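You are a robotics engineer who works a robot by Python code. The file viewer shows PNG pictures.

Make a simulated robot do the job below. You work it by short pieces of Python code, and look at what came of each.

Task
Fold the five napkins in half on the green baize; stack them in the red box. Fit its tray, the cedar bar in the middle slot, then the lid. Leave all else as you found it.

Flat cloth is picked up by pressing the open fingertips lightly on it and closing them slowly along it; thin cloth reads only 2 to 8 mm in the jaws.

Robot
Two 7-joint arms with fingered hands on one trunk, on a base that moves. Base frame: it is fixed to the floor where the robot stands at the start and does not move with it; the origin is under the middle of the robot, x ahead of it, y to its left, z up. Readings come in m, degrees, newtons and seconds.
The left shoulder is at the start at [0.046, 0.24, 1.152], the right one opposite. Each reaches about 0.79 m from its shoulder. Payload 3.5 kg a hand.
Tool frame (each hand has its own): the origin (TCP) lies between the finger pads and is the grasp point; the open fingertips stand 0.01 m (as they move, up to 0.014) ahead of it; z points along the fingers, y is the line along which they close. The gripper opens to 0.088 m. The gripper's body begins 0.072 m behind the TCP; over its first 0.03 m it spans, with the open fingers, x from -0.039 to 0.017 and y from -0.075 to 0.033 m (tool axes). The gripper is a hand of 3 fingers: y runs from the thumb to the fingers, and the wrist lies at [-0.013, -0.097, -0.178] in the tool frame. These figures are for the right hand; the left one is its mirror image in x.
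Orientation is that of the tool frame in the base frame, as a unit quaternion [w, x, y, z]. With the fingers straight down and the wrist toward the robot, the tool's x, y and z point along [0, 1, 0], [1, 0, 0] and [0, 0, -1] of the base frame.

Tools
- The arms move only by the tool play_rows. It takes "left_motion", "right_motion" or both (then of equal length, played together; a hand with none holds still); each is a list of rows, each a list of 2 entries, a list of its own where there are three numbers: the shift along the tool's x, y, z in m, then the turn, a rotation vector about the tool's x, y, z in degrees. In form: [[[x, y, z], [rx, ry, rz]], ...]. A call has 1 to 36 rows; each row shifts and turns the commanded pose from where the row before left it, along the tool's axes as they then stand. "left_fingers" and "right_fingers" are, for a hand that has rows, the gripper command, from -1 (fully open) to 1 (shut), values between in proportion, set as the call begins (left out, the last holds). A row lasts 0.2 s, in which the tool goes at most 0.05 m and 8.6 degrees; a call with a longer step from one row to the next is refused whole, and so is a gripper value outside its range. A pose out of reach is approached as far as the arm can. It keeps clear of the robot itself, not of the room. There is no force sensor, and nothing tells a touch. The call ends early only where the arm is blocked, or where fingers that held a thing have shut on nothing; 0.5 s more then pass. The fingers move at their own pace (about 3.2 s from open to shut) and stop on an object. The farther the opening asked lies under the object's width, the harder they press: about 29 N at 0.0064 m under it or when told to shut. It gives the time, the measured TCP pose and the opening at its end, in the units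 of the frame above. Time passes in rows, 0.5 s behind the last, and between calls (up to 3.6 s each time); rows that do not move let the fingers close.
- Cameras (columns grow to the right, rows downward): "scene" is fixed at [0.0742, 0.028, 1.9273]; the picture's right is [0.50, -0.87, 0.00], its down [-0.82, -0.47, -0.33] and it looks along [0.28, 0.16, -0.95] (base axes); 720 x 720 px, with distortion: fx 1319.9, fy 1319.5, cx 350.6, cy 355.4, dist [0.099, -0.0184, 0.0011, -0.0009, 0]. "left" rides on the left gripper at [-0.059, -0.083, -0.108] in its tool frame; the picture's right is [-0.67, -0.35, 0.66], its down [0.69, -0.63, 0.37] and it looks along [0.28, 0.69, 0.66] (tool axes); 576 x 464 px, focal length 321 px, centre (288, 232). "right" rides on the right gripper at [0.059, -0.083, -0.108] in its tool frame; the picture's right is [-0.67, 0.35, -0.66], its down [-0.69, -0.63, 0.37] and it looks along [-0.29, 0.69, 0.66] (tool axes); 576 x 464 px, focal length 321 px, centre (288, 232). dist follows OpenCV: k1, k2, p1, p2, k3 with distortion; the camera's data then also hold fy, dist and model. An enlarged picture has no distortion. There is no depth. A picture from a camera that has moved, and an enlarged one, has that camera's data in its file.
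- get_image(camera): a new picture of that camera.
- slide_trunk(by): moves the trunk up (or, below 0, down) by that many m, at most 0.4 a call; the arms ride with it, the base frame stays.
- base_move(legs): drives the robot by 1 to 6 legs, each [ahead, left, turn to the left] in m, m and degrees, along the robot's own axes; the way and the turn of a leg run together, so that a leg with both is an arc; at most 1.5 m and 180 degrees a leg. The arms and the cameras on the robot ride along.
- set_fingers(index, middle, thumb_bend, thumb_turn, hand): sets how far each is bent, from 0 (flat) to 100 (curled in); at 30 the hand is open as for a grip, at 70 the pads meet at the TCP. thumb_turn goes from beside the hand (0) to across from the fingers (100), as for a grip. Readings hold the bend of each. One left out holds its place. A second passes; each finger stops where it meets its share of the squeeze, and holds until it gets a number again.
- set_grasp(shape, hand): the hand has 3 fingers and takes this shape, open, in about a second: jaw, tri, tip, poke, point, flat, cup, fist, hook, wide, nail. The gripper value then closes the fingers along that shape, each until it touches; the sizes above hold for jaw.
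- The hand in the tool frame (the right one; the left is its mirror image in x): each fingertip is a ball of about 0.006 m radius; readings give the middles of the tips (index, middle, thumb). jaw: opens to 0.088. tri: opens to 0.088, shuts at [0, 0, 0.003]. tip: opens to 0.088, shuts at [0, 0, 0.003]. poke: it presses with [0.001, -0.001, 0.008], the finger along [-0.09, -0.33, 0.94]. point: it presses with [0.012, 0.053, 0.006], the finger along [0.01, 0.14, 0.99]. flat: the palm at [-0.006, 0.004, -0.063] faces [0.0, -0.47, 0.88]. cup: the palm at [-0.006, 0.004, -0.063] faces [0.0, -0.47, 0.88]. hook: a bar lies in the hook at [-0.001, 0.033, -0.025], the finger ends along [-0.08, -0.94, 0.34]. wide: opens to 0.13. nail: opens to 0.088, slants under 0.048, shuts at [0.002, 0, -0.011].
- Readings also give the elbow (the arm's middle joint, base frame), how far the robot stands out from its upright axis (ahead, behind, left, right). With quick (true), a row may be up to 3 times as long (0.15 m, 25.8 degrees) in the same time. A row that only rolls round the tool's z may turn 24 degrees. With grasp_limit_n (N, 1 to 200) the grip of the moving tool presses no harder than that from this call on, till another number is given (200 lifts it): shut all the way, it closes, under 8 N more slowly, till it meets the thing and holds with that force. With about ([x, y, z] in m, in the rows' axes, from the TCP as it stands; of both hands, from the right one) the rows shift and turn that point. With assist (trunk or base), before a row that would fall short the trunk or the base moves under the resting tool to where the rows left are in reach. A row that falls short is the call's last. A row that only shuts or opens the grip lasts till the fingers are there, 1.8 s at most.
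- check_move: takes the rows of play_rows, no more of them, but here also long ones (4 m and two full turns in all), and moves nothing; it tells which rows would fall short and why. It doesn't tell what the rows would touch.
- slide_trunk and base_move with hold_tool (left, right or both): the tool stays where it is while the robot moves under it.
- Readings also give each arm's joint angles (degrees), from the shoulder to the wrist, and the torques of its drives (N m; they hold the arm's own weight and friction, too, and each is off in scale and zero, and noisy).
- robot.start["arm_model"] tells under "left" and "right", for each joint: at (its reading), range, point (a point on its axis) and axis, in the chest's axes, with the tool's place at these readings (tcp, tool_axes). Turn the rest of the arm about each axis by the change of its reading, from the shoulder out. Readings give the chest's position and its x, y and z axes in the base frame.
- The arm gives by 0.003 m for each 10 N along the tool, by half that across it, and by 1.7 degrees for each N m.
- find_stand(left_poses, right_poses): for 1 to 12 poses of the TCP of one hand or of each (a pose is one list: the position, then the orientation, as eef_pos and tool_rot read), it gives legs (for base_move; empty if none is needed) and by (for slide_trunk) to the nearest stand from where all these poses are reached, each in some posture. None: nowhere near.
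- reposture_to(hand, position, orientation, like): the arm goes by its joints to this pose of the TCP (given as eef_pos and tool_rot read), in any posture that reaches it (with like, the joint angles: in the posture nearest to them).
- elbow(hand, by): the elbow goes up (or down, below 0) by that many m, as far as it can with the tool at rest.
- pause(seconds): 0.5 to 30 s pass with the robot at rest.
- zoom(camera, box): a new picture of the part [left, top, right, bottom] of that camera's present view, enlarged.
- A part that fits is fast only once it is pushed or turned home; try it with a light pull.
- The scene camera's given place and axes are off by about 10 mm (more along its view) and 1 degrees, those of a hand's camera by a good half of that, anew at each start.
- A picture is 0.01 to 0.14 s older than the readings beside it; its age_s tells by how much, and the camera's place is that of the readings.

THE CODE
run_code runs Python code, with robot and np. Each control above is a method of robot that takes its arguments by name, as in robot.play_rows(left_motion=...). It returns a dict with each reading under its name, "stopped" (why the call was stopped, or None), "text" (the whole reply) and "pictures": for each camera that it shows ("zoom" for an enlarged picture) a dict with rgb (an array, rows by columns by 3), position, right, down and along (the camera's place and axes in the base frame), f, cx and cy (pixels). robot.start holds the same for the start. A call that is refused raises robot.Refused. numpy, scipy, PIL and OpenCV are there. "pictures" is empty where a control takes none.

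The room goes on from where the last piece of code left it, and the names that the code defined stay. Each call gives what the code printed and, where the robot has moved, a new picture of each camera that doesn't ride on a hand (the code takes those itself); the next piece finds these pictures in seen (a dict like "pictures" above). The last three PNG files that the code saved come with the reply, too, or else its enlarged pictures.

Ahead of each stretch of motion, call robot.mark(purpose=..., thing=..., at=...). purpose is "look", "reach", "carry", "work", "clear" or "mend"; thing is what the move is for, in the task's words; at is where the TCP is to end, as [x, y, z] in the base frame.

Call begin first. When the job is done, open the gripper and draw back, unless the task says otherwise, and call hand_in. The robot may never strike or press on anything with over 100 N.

Request:
begin()

```text
The code runs in /workdir/runs/start0.
clock: 0.0
left_eef_pos: [0.3982, 0.3958, 0.9962]
left_tool_rot: [0.001, 0.707, 0.707, 0.001]
left_opening: 0.0878
left_shape: jaw
left_bend: [30.0, 30.0, 30.0, 97.0]
left_fingertips: [[-0.0049, 0.0491, 0.0023], [0.0091, 0.0497, 0.0028], [0.0008, -0.0501, 0.0011]]
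left_joint angles: [-11.6, 84.9, 26.0, 129.3, 92.7, -80.0, 59.7]
left_joint torques: [4.11, 7.44, 6.01, -0.44, -0.11, 0.21, 0.08]
left_elbow: [0.048, 0.542, 1.135]
right_eef_pos: [0.4617, -0.0675, 1.0056]
right_tool_rot: [-0.001, 0.708, 0.706, -0.001]
right_opening: 0.0878
right_shape: jaw
right_bend: [30.0, 30.0, 30.0, 97.0]
right_fingertips: [[0.0052, 0.0491, 0.0018], [-0.0093, 0.0505, 0.0035], [-0.0011, -0.0499, 0.0007]]
right_joint angles: [110.7, 53.3, -93.1, 123.7, -142.8, 88.9, -104.8]
right_joint torques: [11.62, 3.05, 6.1, -1.32, -0.47, 0.0, 0.16]
right_elbow: [0.331, -0.353, 1.273]
trunk travel left (down, up): [-0.232, 0.223]
robot x, y, heading: [0.0017, 0.0037, 0.3]
stands out: [0.53, 0.23, 0.61, 0.42]
chest position: [0.0125, 0.0014, 1.1553]
chest axes: [[0.991, -0.0002, -0.134], [0.0, 1.0, -0.0012], [0.134, 0.0012, 0.991]]
at 0 s; pictures: scene
```

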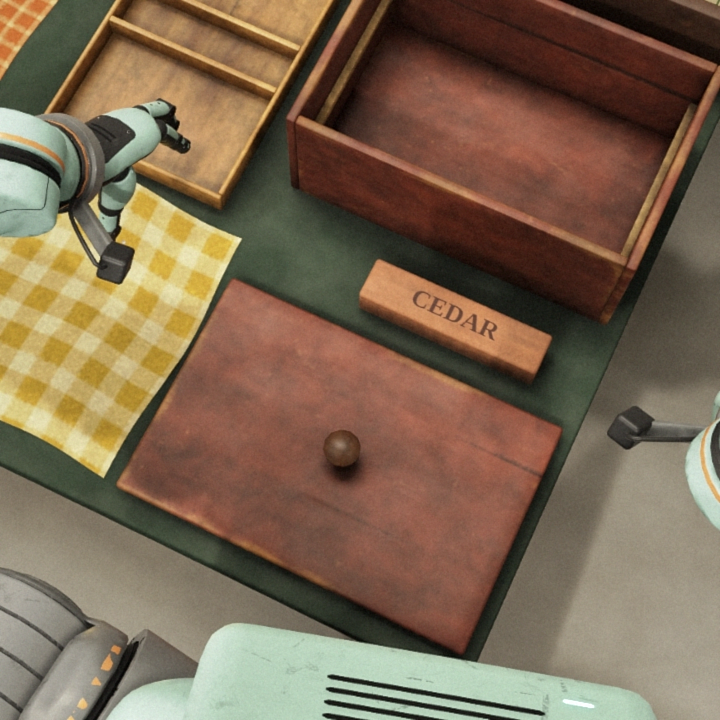

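```python
print(robot.start.keys())
for k,v in robot.start.items():
    if k not in('pictures','text'): print(k,v)
from PIL import Image
def show(pic,name):
    Image.fromarray(pic['rgb']).save(name)
p=robot.start['pictures']['scene']
print({k:v for k,v in p.items() if k!='rgb'})
for c in ['left','right']:
    r=robot.get_image(camera=c)
    pic=r['pictures'][c]
    print({k:v for k,v in pic.items() if k!='rgb'})
    show(pic,c+'.png')
print([m for m in dir(robot) if not m.startswith('_')])
```

```text
dict_keys(['stopped', 'text', 'clock', 'left_eef_pos', 'left_tool_rot', 'left_opening', 'left_shape', 'left_bend', 'left_fingertips', 'left_joint angles', 'left_joint torques', 'left_elbow', 'right_eef_pos', 'right_tool_rot', 'right_opening', 'right_shape', 'right_bend', 'right_fingertips', 'right_joint angles', 'right_joint torques', 'right_elbow', 'trunk travel left (down, up)', 'robot x, y, heading', 'stands out', 'chest position', 'chest axes', 'pictures', 'arm_model'])
stopped None
clock 0.0
left_eef_pos [0.3982, 0.3958, 0.9962]
left_tool_rot [0.001, 0.707, 0.707, 0.001]
left_opening 0.0878
left_shape jaw
left_bend [30.0, 30.0, 30.0, 97.0]
left_fingertips [[-0.0049, 0.0491, 0.0023], [0.0091, 0.0497, 0.0028], [0.0008, -0.0501, 0.0011]]
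left_joint angles [-11.6, 84.9, 26.0, 129.3, 92.7, -80.0, 59.7]
left_joint torques [4.11, 7.44, 6.01, -0.44, -0.11, 0.21, 0.08]
left_elbow [0.048, 0.542, 1.135]
right_eef_pos [0.4617, -0.0675, 1.0056]
right_tool_rot [-0.001, 0.708, 0.706, -0.001]
right_opening 0.0878
right_shape jaw
right_bend [30.0, 30.0, 30.0, 97.0]
right_fingertips [[0.0052, 0.0491, 0.0018], [-0.0093, 0.0505, 0.0035], [-0.0011, -0.0499, 0.0007]]
right_joint angles [110.7, 53.3, -93.1, 123.7, -142.8, 88.9, -104.8]
right_joint torques [11.62, 3.05, 6.1, -1.32, -0.47, 0.0, 0.16]
right_elbow [0.331, -0.353, 1.273]
trunk travel left (down, up) [-0.232, 0.223]
robot x, y, heading [0.0017, 0.0037, 0.3]
stands out [0.53, 0.23, 0.61, 0.42]
chest position [0.0125, 0.0014, 1.1553]
chest axes [[0.991, -0.0002, -0.134], [0.0, 1.0, -0.0012], [0.134, 0.0012, 0.991]]
arm_model {'left': {'at': [-11.57, 84.94, 25.98, 129.29, 92.7, -79.97, 59.68], 'range': [[-66.0, 170.0], [-23.0, 147.0], [-147.0, 147.0], [2.0, 144.0], [-164.0, 164.0], [-164.0, 164.0], [-172.0, 172.0]], 'point': [[0.037, 0.1717, 0.0011], [0.033, 0.2389, 0.0016], [0.0262, 0.3287, -0.0056], [0.038, 0.5409, -0.015], [0.1263, 0.514, 0.0109], [0.2803, 0.4058, 0.0596], [0.3191, 0.4058, 0.0207]], 'axis': [[0.0009, -0.955, -0.2966], [0.9801, 0.0596, -0.1891], [0.0759, -0.9939, 0.0799], [0.2646, -0.0572, -0.9627], [-0.7921, 0.5565, -0.2508], [-0.8828, -0.4362, -0.1744], [-0.7059, -0.0013, 0.7083]], 'slides': [False, False, False, False, False, False, False], 'tcp': [0.4007, 0.3934, -0.1032], 'tool_axes': [[0.0006, 1.0, 0.0024], [0.9905, -0.0009, 0.1375], [0.1375, 0.0023, -0.9905]]}, 'right': {'at': [110.66, 53.3, -93.06, 123.69, -142.82, 88.87, -104.79], 'range': [[-66.0, 170.0], [-23.0, 147.0], [-147.0, 147.0], [2.0, 144.0], [-164.0, 164.0], [-164.0, 164.0], [-172.0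, 172.0]], 'point': [[0.0371, -0.1744, 0.0007], [0.0557, -0.2338, 0.0264], [0.1239, -0.2771, 0.0669], [0.2994, -0.3545, 0.1588], [0.3318, -0.2664, 0.139], [0.3425, -0.0825, 0.0769], [0.3812, -0.0826, 0.0378]], 'axis': [[-0.0006, -0.9557, 0.2944], [0.3551, -0.2754, -0.8933], [0.7549, -0.4792, 0.4478], [-0.3251, 0.3196, 0.8901], [0.0552, 0.946, -0.3195], [-0.2421, 0.224, -0.944], [0.7037, -0.0009, -0.7105]], 'slides': [False, False, False, False, False, False, False], 'tcp': [0.4624, -0.0699, -0.0863], 'tool_axes': [[0.0035, 1.0, 0.0022], [0.9909, -0.0038, 0.1344], [0.1344, 0.0017, -0.9909]]}}
{'position': array([0.0742, 0.028 , 1.9273]), 'right': array([ 0.4992, -0.8665,  0.    ]), 'down': array([-0.8191, -0.4719, -0.3263]), 'along': array([ 0.2828,  0.1629, -0.9453]), 'f': 1319.9, 'cx': 350.6, 'cy': 355.4, 'fy': 1319.5, 'dist': array([ 0.099 , -0.0184,  0.0011, -0.0009,  0.    ]), 'model': 'radial', 'age_s': 0.079}
{'position': array([0.3158, 0.3375, 1.1049]), 'right': array([-0.3483, -0.6698, -0.6558]), 'down': array([-0.6286,  0.6858, -0.3667]), 'along': array([ 0.6955,  0.2845, -0.6599]), 'f': 320.7, 'cx': 288.0, 'cy': 232.0, 'age_s': 0.03}
{'position': array([ 0.3788, -0.0085,  1.1139]), 'right': array([ 0.3474, -0.6705,  0.6556]), 'down': array([-0.6325, -0.6837, -0.3641]), 'along': array([ 0.6923, -0.2882, -0.6616]), 'f': 320.7, 'cx': 288.0, 'cy': 232.0, 'age_s': 0.05}
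['Refused', 'start']
at 0 s; pictures: left.png, right.png
```

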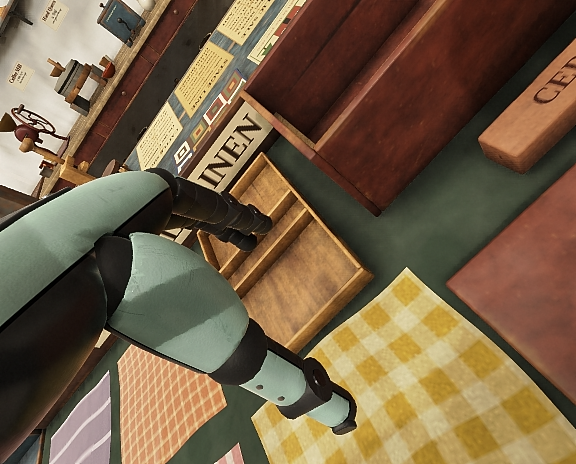

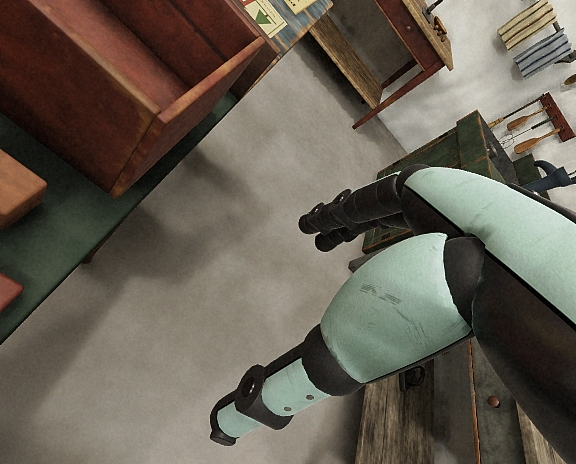

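```python
import cv2
from scipy.spatial.transform import Rotation as R
def ray(pic,uv):
    uv=np.array(uv,float).reshape(-1,2)
    K=np.array([[pic['f'],0,pic['cx']],[0,pic.get('fy',pic['f']),pic['cy']],[0,0,1]])
    d=pic.get('dist',None)
    n=cv2.undistortPoints(uv.reshape(-1,1,2),K,np.array(d,float) if d is not None else np.zeros(5)).reshape(-1,2)
    v=n[:,:1]*np.array(pic['right'])+n[:,1:]*np.array(pic['down'])+np.array(pic['along'])
    return v/np.linalg.norm(v,axis=1,keepdims=True)
def onz(pic,uv,z):
    v=ray(pic,uv);p=np.array(pic['position'])
    o=p+v*((z-p[2])/v[:,2:3])
    return o[0] if len(o)==1 else o
def proj(pic,P):
    P=np.array(P,float).reshape(-1,3)-np.array(pic['position'])
    X=np.stack([P@np.array(pic['right']),P@np.array(pic['down']),P@np.array(pic['along'])],1)
    x=X[:,0]/X[:,2];y=X[:,1]/X[:,2]
    d=pic.get('dist',None)
    if d is not None:
        k1,k2,p1,p2,k3=d;r2=x*x+y*y;s=1+k1*r2+k2*r2**2+k3*r2**3
        x,y=x*s+2*p1*x*y+p2*(r2+2*x*x),y*s+p1*(r2+2*y*y)+2*p2*x*y
    o=np.stack([x*pic['f']+pic['cx'],y*pic.get('fy',pic['f'])+pic['cy']],1)
    o[X[:,2]<=0]=-1e4
    return o
def tri(obs):
    A=np.zeros((3,3));b=np.zeros(3);L=[]
    for pic,uv in obs:
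        v=ray(pic,uv)[0];p=np.array(pic['position']);M=np.eye(3)-np.outer(v,v);A+=M;b+=M@p;L.append((M,p))
    x=np.linalg.solve(A,b)
    return x,[round(float(np.linalg.norm(M@(x-p))),4) for M,p in L]
def ortho(pic,z,x0,x1,y0,y1,res=0.001,name=None,grid=0.05):
    # top-down: up = +x, left = +y
    xs=np.arange(x1,x0,-res);ys=np.arange(y1,y0,-res)
    X,Y=np.meshgrid(xs,ys,indexing='ij')
    uv=proj(pic,np.stack([X.ravel(),Y.ravel(),np.full(X.size,z)],1)).astype(np.float32).reshape(X.shape+(2,))
    im=cv2.remap(np.ascontiguousarray(pic['rgb']),uv[...,0],uv[...,1],cv2.INTER_CUBIC)
    if grid:
        ov=im.copy()
        for x in np.arange(np.ceil(x0/grid)*grid,x1,grid):
            r=int(round((x1-x)/res));cv2.line(ov,(0,r),(im.shape[1],r),(0,255,255),1);cv2.putText(im,'%.2f'%x,(2,r-2),0,0.4,(255,255,255),1);cv2.putText(ov,'%.2f'%x,(2,r-2),0,0.4,(255,255,255),1)
        for y in np.arange(np.ceil(y0/grid)*grid,y1,grid):
            c=int(round((y1-y)/res));cv2.line(ov,(c,0),(c,im.shape[0]),(0,255,255),1);cv2.putText(im,'%.2f'%y,(c+2,12),0,0.4,(255,255,255),1);cv2.putText(ov,'%.2f'%y,(c+2,12),0,0.4,(255,255,255),1)
        im=cv2.addWeighted(im,0.7,ov,0.3,0)
    if name: Image.fromarray(im).save(name)
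    return im
np.set_printoptions(precision=4,suppress=True,linewidth=160)
S0=robot.start['pictures']['scene']
L0=robot.get_image(camera='left')['pictures']['left']
R0=robot.get_image(camera='right')['pictures']['right']
for n,a,b in [('lid',(232,279),(446,285)),('nap',(241,238),(407,267)),('boxbot',(294,187),(377,215)),('traytop',(221,198),(366,271)),('boxtop',(288,118),(316,151)),('cedar',(360,296),(479,139))]:
    print(n,tri([(S0,a),(L0,b)]))
print('box R bottom',tri([(S0,(607,323)),(R0,(116,198))]), 'top',tri([(S0,(637,267)),(R0,(159,118))]))
z=robot.zoom(camera='left',box=[0,300,260,464])['pictures']['zoom'];show(z,'z.png');print(z['rgb'].shape)
```

```text
lid (array([0.4244, 0.3533, 0.8154]), [0.0079, 0.0079])
nap (array([0.457 , 0.3656, 0.8264]), [0.0067, 0.0067])
boxbot (array([0.5255, 0.3524, 0.8243]), [0.0077, 0.0077])
traytop (array([0.4696, 0.3932, 0.8519]), [0.0046, 0.0046])
boxtop (array([0.5247, 0.3493, 0.9455]), [0.0018, 0.0018])
cedar (array([0.4661, 0.2464, 0.8592]), [0.0235, 0.0235])
box R bottom (array([0.5419, 0.0343, 0.8337]), [0.0021, 0.0021]) top (array([0.5474, 0.0378, 0.943 ]), [0.0025, 0.0025])
(464, 576, 3)
at 0 s; pictures: z.png
```

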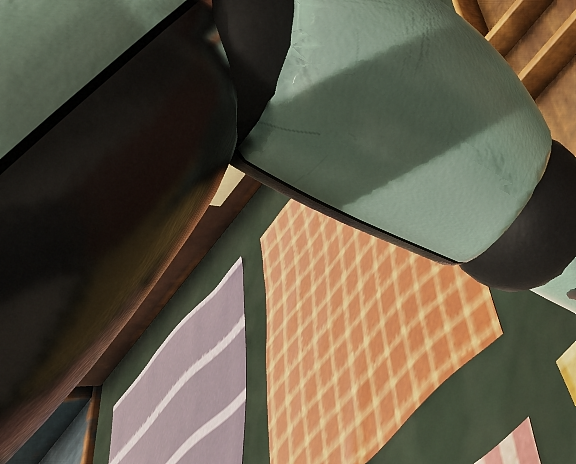

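```python
a=ortho(S0,0.825,0.1,0.9,-0.1,0.8,res=0.001,name='o1.png')
b=ortho(L0,0.825,0.1,1.1,0.1,1.5,res=0.0015,name='o2.png',grid=0.1)
print(robot.get_image(camera='scene')['text'][:300])
```

```text
taken
at 0 s; pictures: o1.png, o2.png
```

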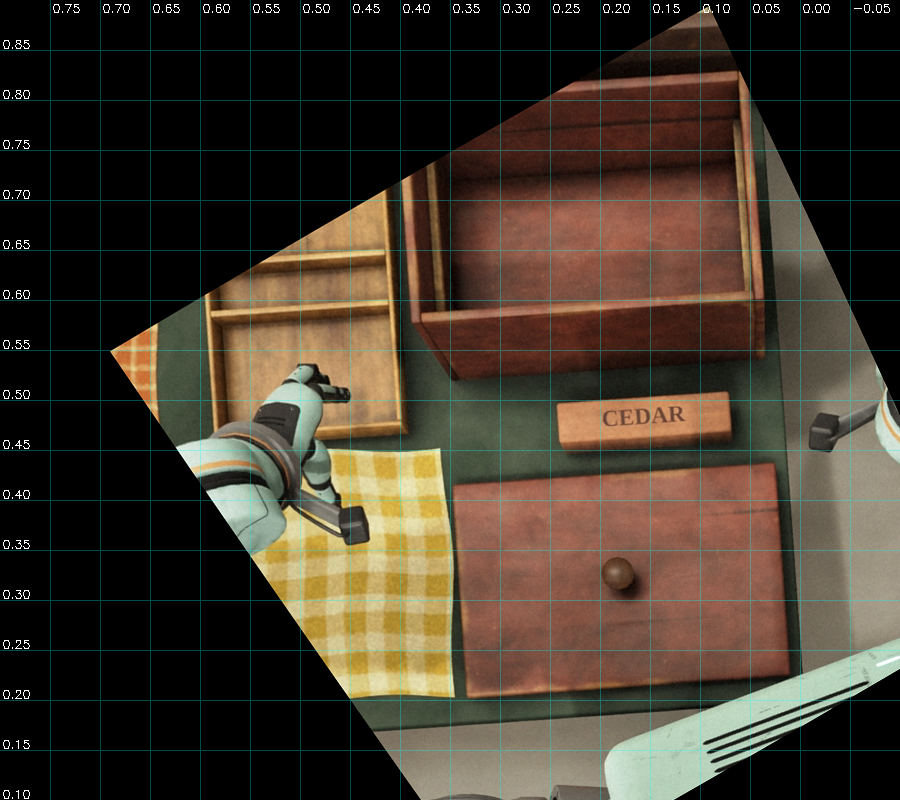

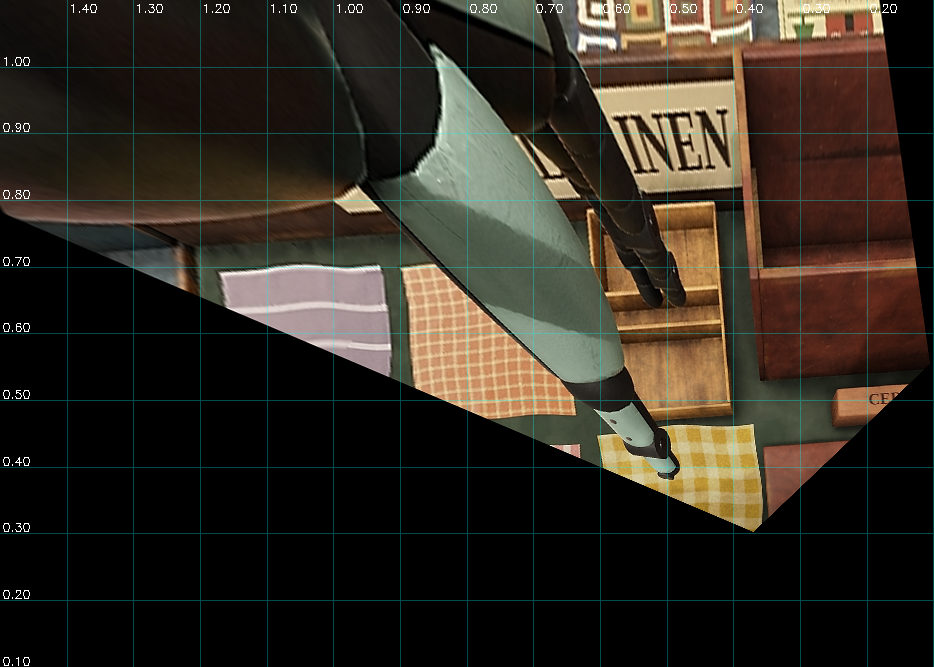

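```python
z=robot.zoom(camera='scene',box=[0,180,300,480])['pictures']['zoom'];show(z,'z1.png')
z=robot.zoom(camera='left',box=[240,240,520,464])['pictures']['zoom'];show(z,'z2.png')
z=robot.zoom(camera='scene',box=[280,0,720,440])['pictures']['zoom'];show(z,'z3.png')
def Rstd(yaw=0,tilt=0,roll=0):
    # yaw about base z; tilt>0: tool z points back toward the robot; roll about base x
    B=np.array([[0,1,0],[1,0,0],[0,0,-1.]]).T
    return (R.from_euler('z',yaw,degrees=True)*R.from_euler('x',roll,degrees=True)*R.from_euler('y',tilt,degrees=True)*R.from_matrix(B))
def q(Rr):
    x,y,z,w=Rr.as_quat();return [float(w),float(x),float(y),float(z)]
def fromq(qq): return R.from_quat([qq[1],qq[2],qq[3],qq[0]])
print(Rstd(0,45).as_matrix())
P=lambda p,Rr:[float(v) for v in p]+q(Rr)
r=robot.find_stand(left_poses=[P([0.21,0.58,0.835],Rstd()),P([0.33,0.58,0.95],Rstd(0,25)),P([0.45,0.58,0.85],Rstd(0,50))],right_poses=[P([0.21,0.38,0.835],Rstd()),P([0.33,0.38,0.95],Rstd(0,25)),P([0.45,0.38,0.85],Rstd(0,50))])
print(r['text'])
r=robot.find_stand(left_poses=[P([0.48,0.87,0.835],Rstd()),P([0.6,0.87,0.95],Rstd(0,25)),P([0.71,0.87,0.85],Rstd(0,50))],right_poses=[P([0.48,0.67,0.835],Rstd()),P([0.6,0.67,0.95],Rstd(0,25)),P([0.71,0.67,0.85],Rstd(0,50))])
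print(r['text'])
r=robot.find_stand(left_poses=[P([0.6,0.29,1.08],Rstd()),P([0.68,0.29,0.85],Rstd(0,25))],right_poses=[P([0.6,0.09,1.08],Rstd()),P([0.68,0.09,0.85],Rstd(0,25))])
print(r['text'])
```

```text
[[ 0.      0.7071 -0.7071]
 [ 1.      0.      0.    ]
 [ 0.     -0.7071 -0.7071]]
legs: [[0.0, 0.45, 0.0]]
by: 0.1
legs: None
by: None
legs: [[0.075, 0.3, 0.0]]
by: -0.1
at 0 s; pictures: scene, z1.png, z2.png, z3.png
```

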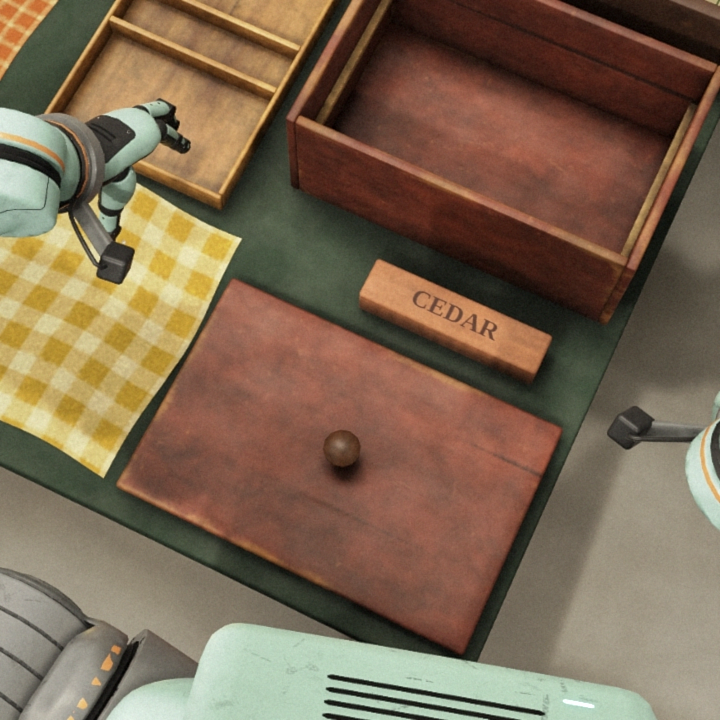

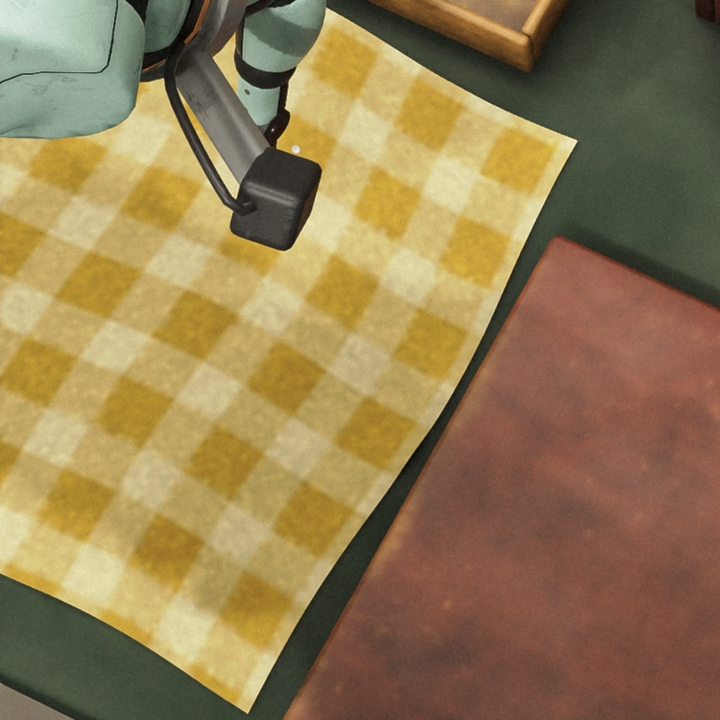

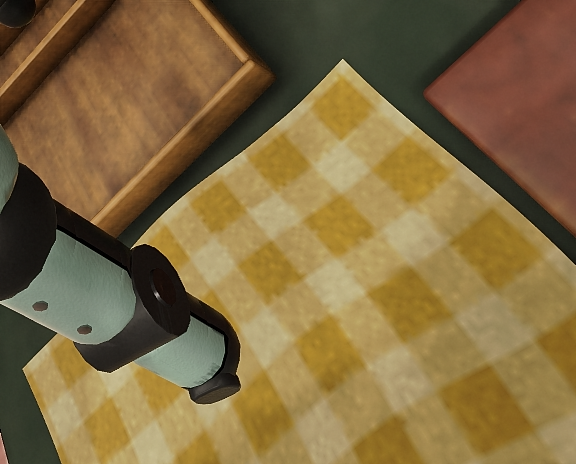

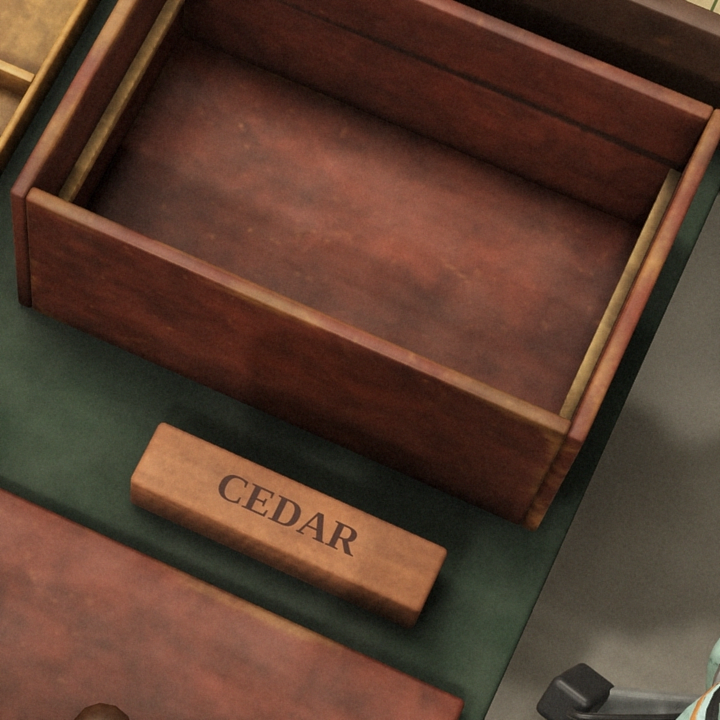

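```python
from scipy.optimize import least_squares
AM=robot.start['arm_model']
ST=dict(robot.start)
def fk_chest(h,qd):
    m=AM[h];T=np.eye(4);pts=[]
    for i in range(7):
        a=np.array(m['axis'][i]);a=a/np.linalg.norm(a);p=np.array(m['point'][i])
        pts.append((T@np.r_[p,1])[:3])
        Rm=R.from_rotvec(a*np.radians(qd[i]-m['at'][i])).as_matrix()
        M=np.eye(4);M[:3,:3]=Rm;M[:3,3]=p-Rm@p;T=T@M
    return (T@np.r_[m['tcp'],1])[:3],T[:3,:3]@np.array(m['tool_axes']).T,np.array(pts)
def chest(st): return np.array(st['chest position']),np.array(st['chest axes']).T
def fk(h,qd,ch):
    p,Rm,pts=fk_chest(h,qd);return ch[0]+ch[1]@p,ch[1]@Rm,ch[0]+pts@ch[1].T
def ik(h,p,Rr,q0,ch,w=0.0003):
    rg=np.array(AM[h]['range']);q0=np.clip(np.array(q0,float),rg[:,0]+3.1,rg[:,1]-3.1)
    def f(x):
        pp,Rm,_=fk(h,x,ch)
        return np.r_[(pp-p),0.2*R.from_matrix(Rr.as_matrix().T@Rm).as_rotvec(),w*np.radians(x-q0)]
    s=least_squares(f,q0,bounds=(rg[:,0]+3,rg[:,1]-3))
    return s.x,float(np.linalg.norm(s.fun[:6]))
ch=chest(ST)
for h in ['left','right']:
    print(fk(h,ST[h+'_joint angles'],ch)[0],ST[h+'_eef_pos'])
    print(fk(h,ST[h+'_joint angles'],ch)[2])
def rows_to(p0,R0_,wps):
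    rows=[];p=np.array(p0,float);Rc=R0_
    for pp,Rr in wps:
        pp=np.array(pp,float)
        rows.append([[float(v) for v in Rc.inv().apply(pp-p)],[float(v) for v in (Rc.inv()*Rr).as_rotvec(degrees=True)]]);p=pp;Rc=Rr
    return rows
def cur(h,st=None):
    st=st or ST
    return np.array(st[h+'_eef_pos']),fromq(st[h+'_tool_rot'])
def chk(L=None,Rt=None):
    kw={}
    if L: kw['left_motion']=rows_to(*cur('left'),L)
    if Rt: kw['right_motion']=rows_to(*cur('right'),Rt)
    try: return robot.check_move(**kw)['text']
    except robot.Refused as e: return 'REF '+str(e)
for x in [0.22,0.27,0.32,0.6,0.68,0.72]:
    print(x,chk([([x,0.13,1.0],Rstd()),([x,0.13,0.835],Rstd())],[([x,-0.08,1.0],Rstd()),([x,-0.08,0.835],Rstd())]))
```

```text
[0.3956 0.3947 0.9987] [0.3982, 0.3958, 0.9962]
[[0.0493 0.1731 1.1512]
 [0.0454 0.2403 1.1522]
 [0.0377 0.3301 1.1458]
 [0.048  0.5423 1.1345]
 [0.139  0.5154 1.1484]
 [0.2982 0.4073 1.1762]
 [0.3314 0.4072 1.1324]]
[ 0.4591 -0.0689  1.0079] [0.4617, -0.0675, 1.0056]
[[ 0.0494 -0.173   1.1512]
 [ 0.0712 -0.2324  1.1743]
 [ 0.1442 -0.2756  1.2054]
 [ 0.3304 -0.3529  1.2731]
 [ 0.3599 -0.2649  1.249 ]
 [ 0.3622 -0.0811  1.1857]
 [ 0.3953 -0.0813  1.1418]]
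0.22 left hand would fall short: row 1, 2 (row 1: joint 4 at its end (1 is at the shoulder); short by 0.236 m and 0.0 degrees; the last pose is in reach with the trunk moved by 0.1 m; with assist the robot looks for a place from which the rows are in reach)
right hand would fall short: row 1, 2 (row 1: joint 4 at its end (1 is at the shoulder); short by 0.136 m and 0.0 degrees; the last pose is in reach with the trunk moved by 0.05 m; with assist the robot looks for a place from which the rows are in reach)
left fingertips at the last pose, as now bent (base frame): [[0.267, 0.124, 0.835], [0.268, 0.138, 0.834], [0.168, 0.129, 0.836]]
right fingertips at the last pose, as now bent (base frame): [[0.268, -0.076, 0.834], [0.269, -0.09, 0.833], [0.169, -0.081, 0.835]]
0.27 left hand would fall short: row 1, 2 (row 1: joint 4 at its end (1 is at the shoulder); short by 0.203 m and 0.0 degrees; the last pose is in reach with the trunk moved by 0.05 m; with assist the robot looks for a place from which the rows are in reach)
right hand would fall short: row 1, 2 (row 1: joint 4 at its end (1 is at the shoulder); short by 0.084 m and 0.0 degrees; another posture of the arm reaches the last pose; with assist the robot looks for a place from which the rows are in reach)
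left fingertips at the last pose, as now bent (base frame): [[0.317, 0.124, 0.835], [0.318, 0.138, 0.834], [0.218, 0.129, 0.836]]
right fingertips at the last pose, as now bent (base frame): [[0.318, -0.076, 0.834], [0.319, -0.09, 0.833], [0.219, -0.081, 0.835]]
0.32 left hand would fall short: row 1, 2 (row 1: joint 1, 4 at its end (1 is at the shoulder); short by 0.149 m and 0.0 degrees; another posture of the arm reaches the last pose; with assist the robot looks for a place from which the rows are in reach)
right hand would fall short: row 1, 2 (row 1: joint 4 at its end (1 is at the shoulder); short by 0.039 m and 0.0 degrees; another posture of the arm reaches the last pose; with assist the robot looks for a place from which the rows are in reach)
left fingertips at the last pose, as now bent (base frame): [[0.367, 0.124, 0.835], [0.368, 0.138, 0.834], [0.268, 0.129, 0.836]]
right fingertips at the last pose, as now bent (base frame): [[0.368, -0.076, 0.834], [0.369, -0.09, 0.833], [0.269, -0.081, 0.835]]
0.6 every row is in reach
left fingertips at the last pose, as now bent (base frame): [[0.647, 0.124, 0.834], [0.648, 0.138, 0.833], [0.548, 0.129, 0.836]]
right fingertips at the last pose, as now bent (base frame): [[0.648, -0.076, 0.835], [0.649, -0.09, 0.834], [0.549, -0.081, 0.836]]
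0.68 every row is in reach
left fingertips at the last pose, as now bent (base frame): [[0.727, 0.124, 0.834], [0.728, 0.138, 0.833], [0.628, 0.129, 0.835]]
right fingertips at the last pose, as now bent (base frame): [[0.728, -0.076, 0.835], [0.729, -0.09, 0.834], [0.629, -0.081, 0.836]]
0.72 every row is in reach
left fingertips at the last pose, as now bent (base frame): [[0.767, 0.124, 0.834], [0.768, 0.138, 0.833], [0.668, 0.129, 0.835]]
right fingertips at the last pose, as now bent (base frame): [[0.768, -0.076, 0.835], [0.769, -0.09, 0.834], [0.669, -0.081, 0.836]]
at 0 s; pictures: scene
```

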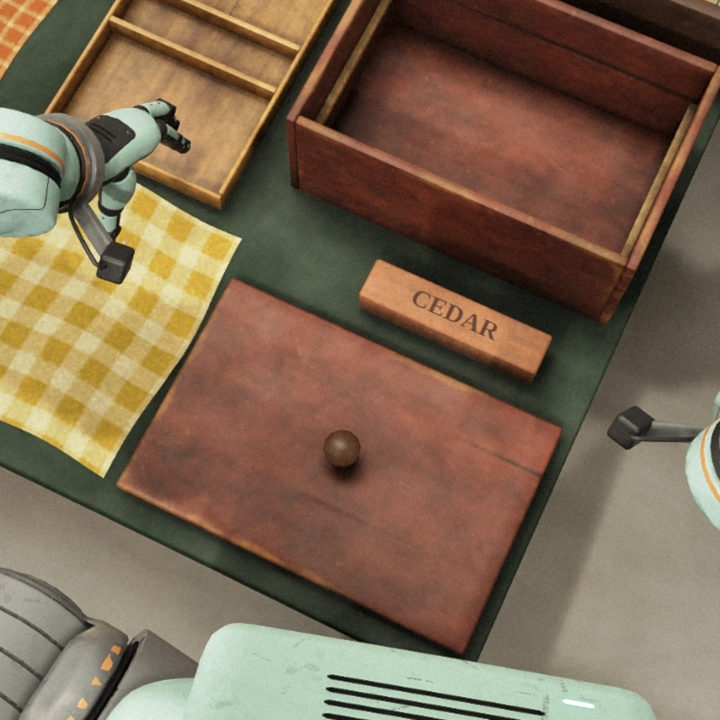

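```python
LOG=[]
def upd(r):
    global ST
    ST={**ST,**{k:v for k,v in r.items() if k!='pictures'}}
    if r.get('stopped'): print('STOPPED',r['stopped'])
    return r
def brief():
    for k in ['clock','robot x, y, heading','left_eef_pos','left_opening','right_eef_pos','right_opening','chest position']: print(k,ST[k],end='; ')
    print()
def leg_to(x,y,hd):
    bx,by,bh=ST['robot x, y, heading'];dh=hd-bh;a=np.radians(bh+dh/2)
    d=np.array([[np.cos(a),np.sin(a)],[-np.sin(a),np.cos(a)]])@np.array([x-bx,y-by])
    return [float(d[0]),float(d[1]),float(dh)]
def snap(tag,cams=('scene','left','right')):
    o={'st':dict(ST),'tag':tag}
    for c in cams: o[c]=robot.get_image(camera=c)['pictures'][c]
    LOG.append(o);return o
V0={'st':dict(ST),'tag':'start','scene':S0,'left':L0,'right':R0};LOG.append(V0)
# enlarged views of box, tray and lid for later measurement
V0['zooms']=[robot.zoom(camera='scene',box=b)['pictures']['zoom'] for b in ([0,0,360,360],[360,0,720,360],[0,360,360,720],[360,360,720,720])]
robot.mark(purpose='reach',thing='yellow napkin',at=[0.21,0.79,1.0])
r=upd(robot.base_move(legs=[leg_to(-0.15,0.36,4.2)]))
print(r['text'])
V1=snap('stand1');show(V1['left'],'l.png');show(V1['right'],'r.png')
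print({k:v for k,v in V1['scene'].items() if k!='rgb'})
```

```text
clock: 3.0
left_eef_pos: [0.2242, 0.7778, 0.996]
left_tool_rot: [0.001, 0.685, 0.728, -0.001]
left_opening: 0.0878
left_shape: jaw
left_bend: [30.0, 30.0, 30.0, 97.0]
left_fingertips: [[-0.0049, 0.0491, 0.0023], [0.0091, 0.0497, 0.0028], [0.0008, -0.0501, 0.0011]]
left_joint angles: [-11.6, 85.0, 26.0, 129.3, 92.8, -80.0, 59.7]
left_joint torques: [4.64, 7.88, 5.84, -0.28, -0.1, 0.19, 0.1]
left_elbow: [-0.134, 0.902, 1.135]
right_eef_pos: [0.3162, 0.3192, 1.0055]
right_tool_rot: [-0.001, 0.686, 0.727, -0.002]
right_opening: 0.0878
right_shape: jaw
right_bend: [30.0, 30.0, 30.0, 97.0]
right_fingertips: [[0.0052, 0.0491, 0.0018], [-0.0093, 0.0505, 0.0035], [-0.0011, -0.0499, 0.0007]]
right_joint angles: [110.7, 53.3, -93.1, 123.7, -142.8, 88.9, -104.9]
right_joint torques: [11.26, 3.58, 6.25, -1.73, -0.47, -0.12, 0.13]
right_elbow: [0.203, 0.026, 1.273]
trunk travel left (down, up): [-0.232, 0.223]
robot x, y, heading: [-0.1466, 0.3593, 3.7]
stands out: [0.53, 0.23, 0.61, 0.42]
chest position: [-0.1363, 0.3605, 1.1553]
chest axes: [[0.9891, 0.061, -0.1339], [-0.0617, 0.9981, -0.0015], [0.1335, 0.0098, 0.991]]
{'position': array([0.0742, 0.028 , 1.9273]), 'right': array([ 0.4992, -0.8665,  0.    ]), 'down': array([-0.8191, -0.4719, -0.3263]), 'along': array([ 0.2828,  0.1629, -0.9453]), 'f': 1319.9, 'cx': 350.6, 'cy': 355.4, 'fy': 1319.5, 'dist': array([ 0.099 , -0.0184,  0.0011, -0.0009,  0.    ]), 'model': 'radial', 'age_s': 0.048}
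at 3 s; pictures: scene, l.png, r.png
```

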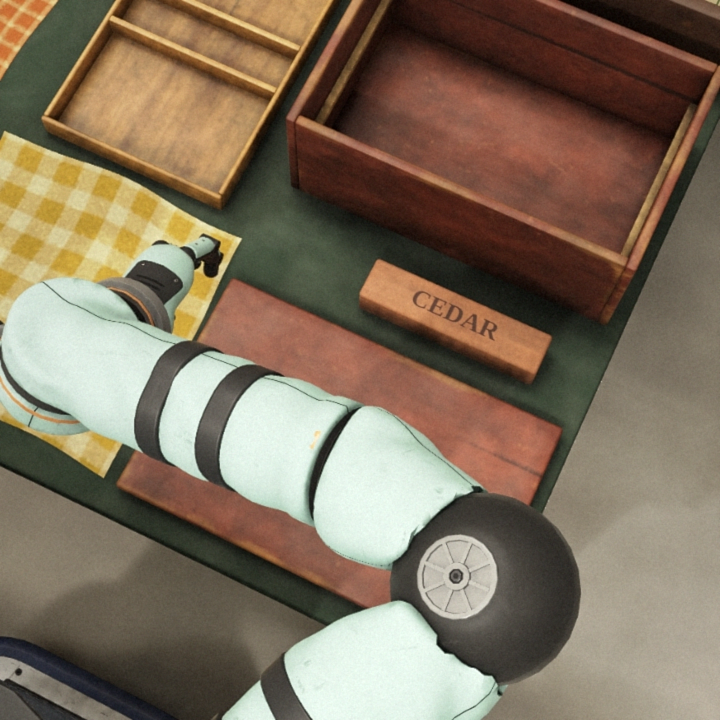

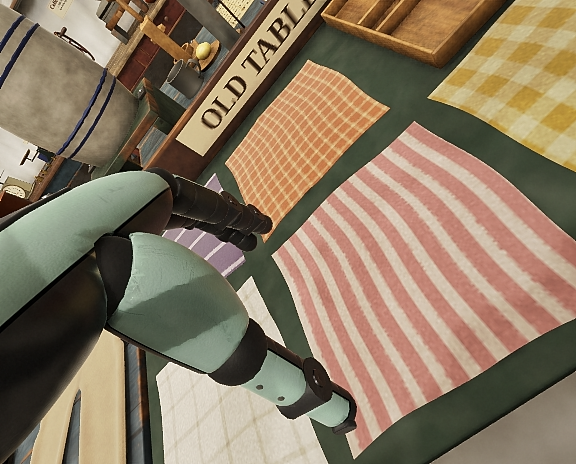

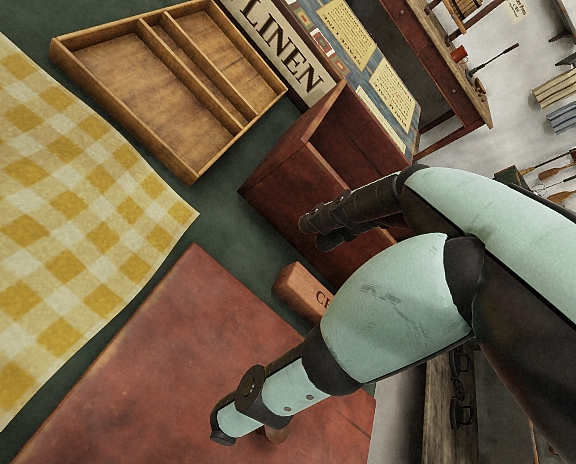

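```python
a=ortho(V1['left'],0.825,0.1,0.85,0.35,1.3,res=0.001,name='o1.png')
b=ortho(V1['right'],0.825,0.1,0.85,0.0,0.7,res=0.001,name='o2.png')
def crops(items,name,half=16,k=6):
    tiles=[]
    for pic,uv,lab in items:
        u,v=uv
        M=np.array([[k,0,-(u-half)*k],[0,k,-(v-half)*k]],float)
        t=cv2.warpAffine(np.ascontiguousarray(pic['rgb']),M,(2*half*k,2*half*k),flags=cv2.INTER_CUBIC)
        t=np.clip(255*(t/255.)**0.7,0,255).astype(np.uint8)
        c=half*k
        for d in [(1,0),(-1,0),(0,1),(0,-1)]: cv2.line(t,(c+d[0]*6,c+d[1]*6),(c+d[0]*16,c+d[1]*16),(0,255,255),1)
        cv2.putText(t,lab,(2,12),0,0.45,(255,255,255),1);tiles.append(t)
    n=6
    while len(tiles)%n: tiles.append(np.zeros_like(tiles[0]))
    Image.fromarray(np.vstack([np.hstack(tiles[i:i+n]) for i in range(0,len(tiles),n)])).save(name)
S1=V1['scene'];L1=V1['left'];R1=V1['right']
PICS={'S0':S0,'S1':S1,'L0':L0,'R0':R0,'L1':L1,'R1':R1}
OBS={'yFR':{'S0':(241,238),'L0':(407,267),'R1':(200,213)},
'yFL':{'S1':(5,131),'L0':(251,418),'L1':(427,97)},
'lidFL':{'S0':(232,279),'L0':(446,285),'R1':(193,242)},
'trayNRtop':{'S1':(221,198),'L0':(366,270),'R1':(197,174)},
'trayNLtop':{'S1':(42,117),'R1':(52,39),'L1':(437,52)},
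'trayFRtop':{'L0':(262,152),'R1':(288,89)},
'boxNLbot':{'S0':(293,187),'L0':(377,216),'R1':(237,190)},
'boxNLtop':{'S0':(287,118),'L0':(316,151),'R1':(306,140)},
'boxFLtop':{'L0':(241,93),'R1':(345,79)},
'boxNRbot':{'S0':(607,323),'R0':(116,198)},
'boxNRtop':{'S0':(637,267),'R0':(159,118)},
'boxFRtop':{'S0':(719,65),'R0':(266,40)},
'lidFR':{'S0':(561,427),'R0':(23,287)},
'pinkFR':{'L1':(415,121),'L0':(238,443)},
'orNR':{'L1':(390,108),'L0':(227,405)},
}
crops([(PICS[k],uv,n+' '+k) for n,o in OBS.items() for k,uv in o.items()],'c.png')
```

```text
at 3 s; pictures: o1.png, o2.png, c.png
```

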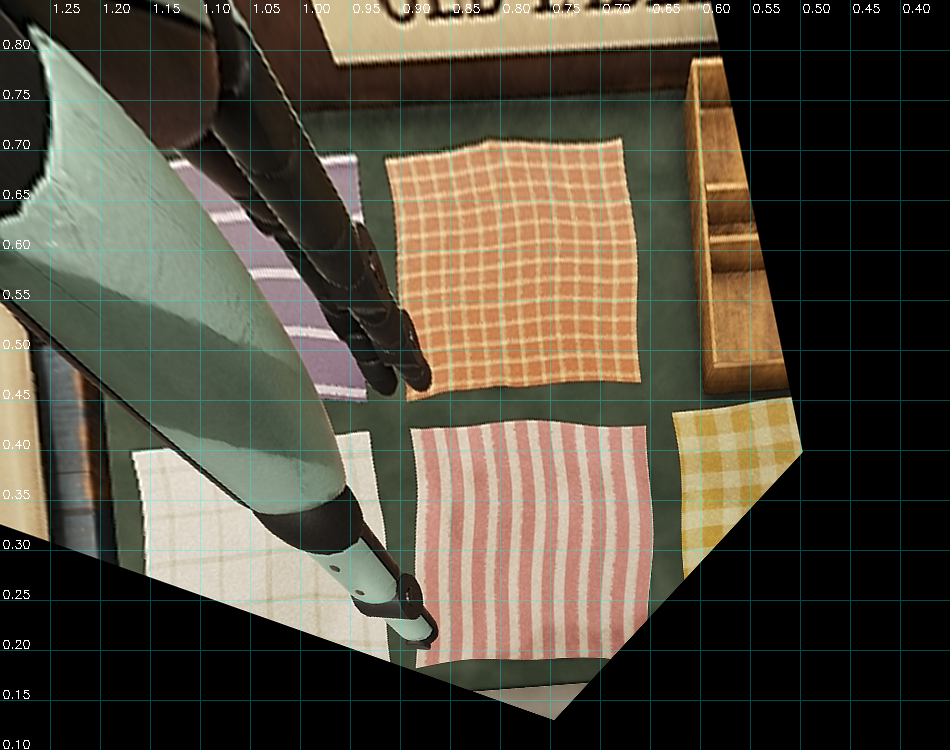

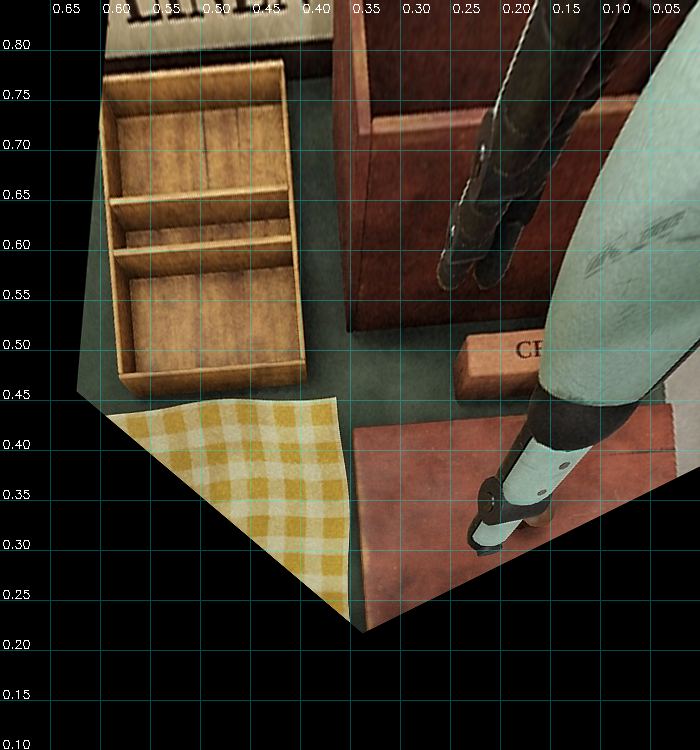

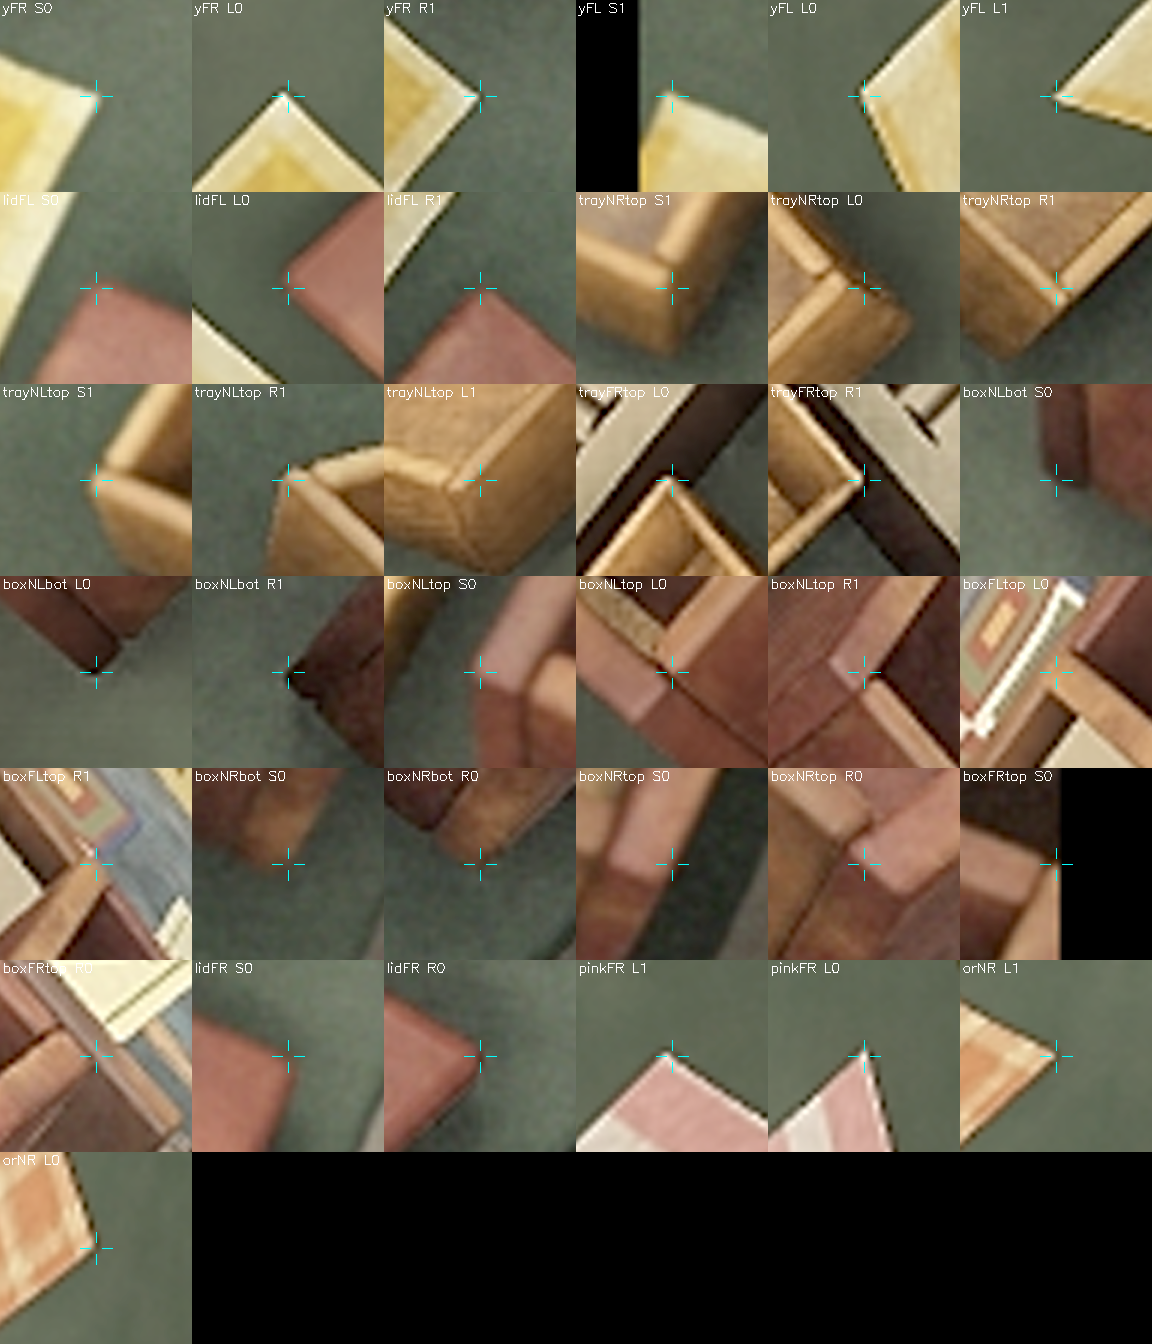

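```python
OBS={'yFR':{'S0':(241.3,238),'L0':(406.3,266.3),'R1':(200,213)},
'yFL':{'S1':(4.6,130.5),'L0':(250.7,417.5),'L1':(427,97)},
'lidFL':{'S0':(233,277.7),'L0':(445.5,284.8),'R1':(193.3,241.7)},
'trayNRtop':{'S1':(220,197),'L0':(362.5,268.5),'R1':(197.5,176.5)},
'trayNLtop':{'S1':(40.5,117.3),'R1':(50.5,38.5),'L1':(432.5,53.7)},
'trayFRtop':{'L0':(261.5,151.3),'R1':(288,88.7)},
'boxNLbot':{'S0':(291,185.5),'L0':(377,216.3),'R1':(236.7,190.7)},
'boxNLtop':{'S0':(286.3,118),'L0':(310,159.7),'R1':(300.3,138)},
'boxNRbot':{'S0':(606,324),'R0':(115.7,198.3)},
'boxNRtop':{'S0':(634.5,270.7),'R0':(164.7,123.3)},
'lidFR':{'S0':(562.3,427.5),'R0':(23.7,287)},
'pinkFR':{'L1':(414.3,120.5),'L0':(238,442)},
'orNR':{'L1':(390,108),'L0':(227,405)},
}
STAND={'S0':None,'S1':None,'L0':0,'R0':0,'L1':1,'R1':1}
CAL={'S':np.zeros(6),'L':np.zeros(6),'R':np.zeros(6)}
def corr(pic,c,base=None):
    A=np.stack([pic['right'],pic['down'],pic['along']],1).astype(float)
    U,_,Vt=np.linalg.svd(A);A=U@Vt
    p=np.array(pic['position'])+A@c[:3];A=A@R.from_rotvec(c[3:]).as_matrix()
    if base is not None:
        Rz=R.from_rotvec([0,0,base[2]]).as_matrix();p0=np.array(pic['position'])
        p=p0+Rz@(p-p0)+np.r_[base[:2],0];A=Rz@A
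    return {**pic,'position':p,'right':A[:,0],'down':A[:,1],'along':A[:,2]}
SAMEZ=[['trayNRtop','trayNLtop','trayFRtop'],['boxNLbot','boxNRbot'],['boxNLtop','boxNRtop'],['lidFL','lidFR']]
def BA(verbose=True,sb=0.001):
    global CAL,PTS
    names=list(OBS);ns=max(v for v in STAND.values() if v is not None)+1
    X0=np.array([tri([(PICS[k],uv) for k,uv in OBS[n].items()])[0] for n in names])
    def f(x,det=False):
        c={'S':x[:6],'L':x[6:12],'R':x[12:18]};b=x[18:18+3*ns].reshape(-1,3);X=x[18+3*ns:].reshape(-1,3)
        pc={k:corr(PICS[k],c[k[0]],None if STAND[k] is None else b[STAND[k]]) for k in PICS}
        res=[];D={}
        for i,n in enumerate(names):
            for k,uv in OBS[n].items():
                e=proj(pc[k],X[i])[0]-np.array(uv);res+=list(e/0.6);D[n+' '+k]=e
        res+=list(x[:3]/0.01)+list(x[3:6]/0.015)
        for o in (6,12): res+=list(x[o:o+3]/0.004)+list(x[o+3:o+6]/0.008)
        res+=list((b/np.array([sb,sb,0.0015])).ravel())
        for g in SAMEZ:
            zs=np.array([X[names.index(n),2] for n in g]);res+=list((zs-zs.mean())/0.0005)
        return D if det else np.array(res)
    s=least_squares(f,np.r_[np.zeros(18+3*ns),X0.ravel()],x_scale=0.01,loss='soft_l1',f_scale=2)
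    x=s.x;CAL={'S':x[:6],'L':x[6:12],'R':x[12:18]};PTS=dict(zip(names,x[18+3*ns:].reshape(-1,3)))
    sd=np.sqrt(np.diag(np.linalg.inv(s.jac.T@s.jac)))
    if verbose:
        for k in CAL: print(k,CAL[k][:3],np.degrees(CAL[k][3:]))
        print('sd',sd[:18]);print('base',x[18:18+3*ns].reshape(-1,3))
        for i,n in enumerate(names): print(n,PTS[n],sd[18+3*ns+3*i:21+3*ns+3*i])
        D=f(x,True);print('rms',np.sqrt(np.mean(np.array(list(D.values()))**2)),{k:v.round(1) for k,v in D.items() if np.abs(v).max()>1})
BA()
def C(pic,c): return corr(pic,CAL[c[0].upper()])
items=[]
for h,pic in (('left',L1),('right',R1)):
    p,Rr=cur(h)
    for t in ST[h+'_fingertips']:
        uv=proj(C(pic,h),p+Rr.apply(t))[0];items.append((pic,tuple(uv),h))
p,Rr=cur('right')
for t in ST['right_fingertips']:
    items.append((S1,tuple(proj(C(S1,'S'),p+Rr.apply(t))[0]),'S1'))
p,Rr=cur('left',V0['st'])
for t in ST['left_fingertips']:
    items.append((S0,tuple(proj(C(S0,'S'),p+Rr.apply(t))[0]),'S0'))
crops(items,'c.png',half=32,k=3)
```

```text
S [-0.0064 -0.0038  0.0099] [ 0.3602  0.4263 -0.1156]
L [ 0.0024 -0.0005 -0.0033] [-0.0191  0.2466  0.111 ]
R [ 0.0001 -0.003   0.0009] [ 0.1722 -0.3831  0.5897]
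sd [0.0061 0.0074 0.0044 0.0067 0.0054 0.0033 0.0031 0.003  0.0031 0.0051 0.0059 0.0026 0.0029 0.0031 0.003  0.0053 0.0052 0.0043]
base [[ 0.0001 -0.0003 -0.    ]
 [-0.0002  0.0002 -0.0001]]
yFR [0.4694 0.3687 0.8084] [0.0038 0.0036 0.0038]
yFL [0.4524 0.6181 0.8066] [0.0038 0.0041 0.0035]
lidFL [0.4287 0.3523 0.8174] [0.0036 0.0035 0.0036]
trayNRtop [0.4867 0.4003 0.8301] [0.0036 0.0036 0.0035]
trayNLtop [0.4726 0.5851 0.8302] [0.0037 0.004  0.0035]
trayFRtop [0.7835 0.4215 0.8302] [0.0058 0.0044 0.0036]
boxNLbot [0.5383 0.3568 0.8085] [0.0038 0.0037 0.0038]
boxNLtop [0.5389 0.3567 0.932 ] [0.0036 0.0035 0.0033]
boxNRbot [0.5613 0.0413 0.8085] [0.0038 0.0036 0.0038]
boxNRtop [0.5604 0.0413 0.9322] [0.0036 0.0035 0.0034]
lidFR [0.4518 0.0311 0.8174] [0.0036 0.0035 0.0036]
pinkFR [0.4389 0.6464 0.8066] [0.0039 0.0041 0.0035]
orNR [0.4848 0.6517 0.8062] [0.0039 0.0042 0.0037]
rms 0.2219010011098397 {}
at 3 s; pictures: c.png
```

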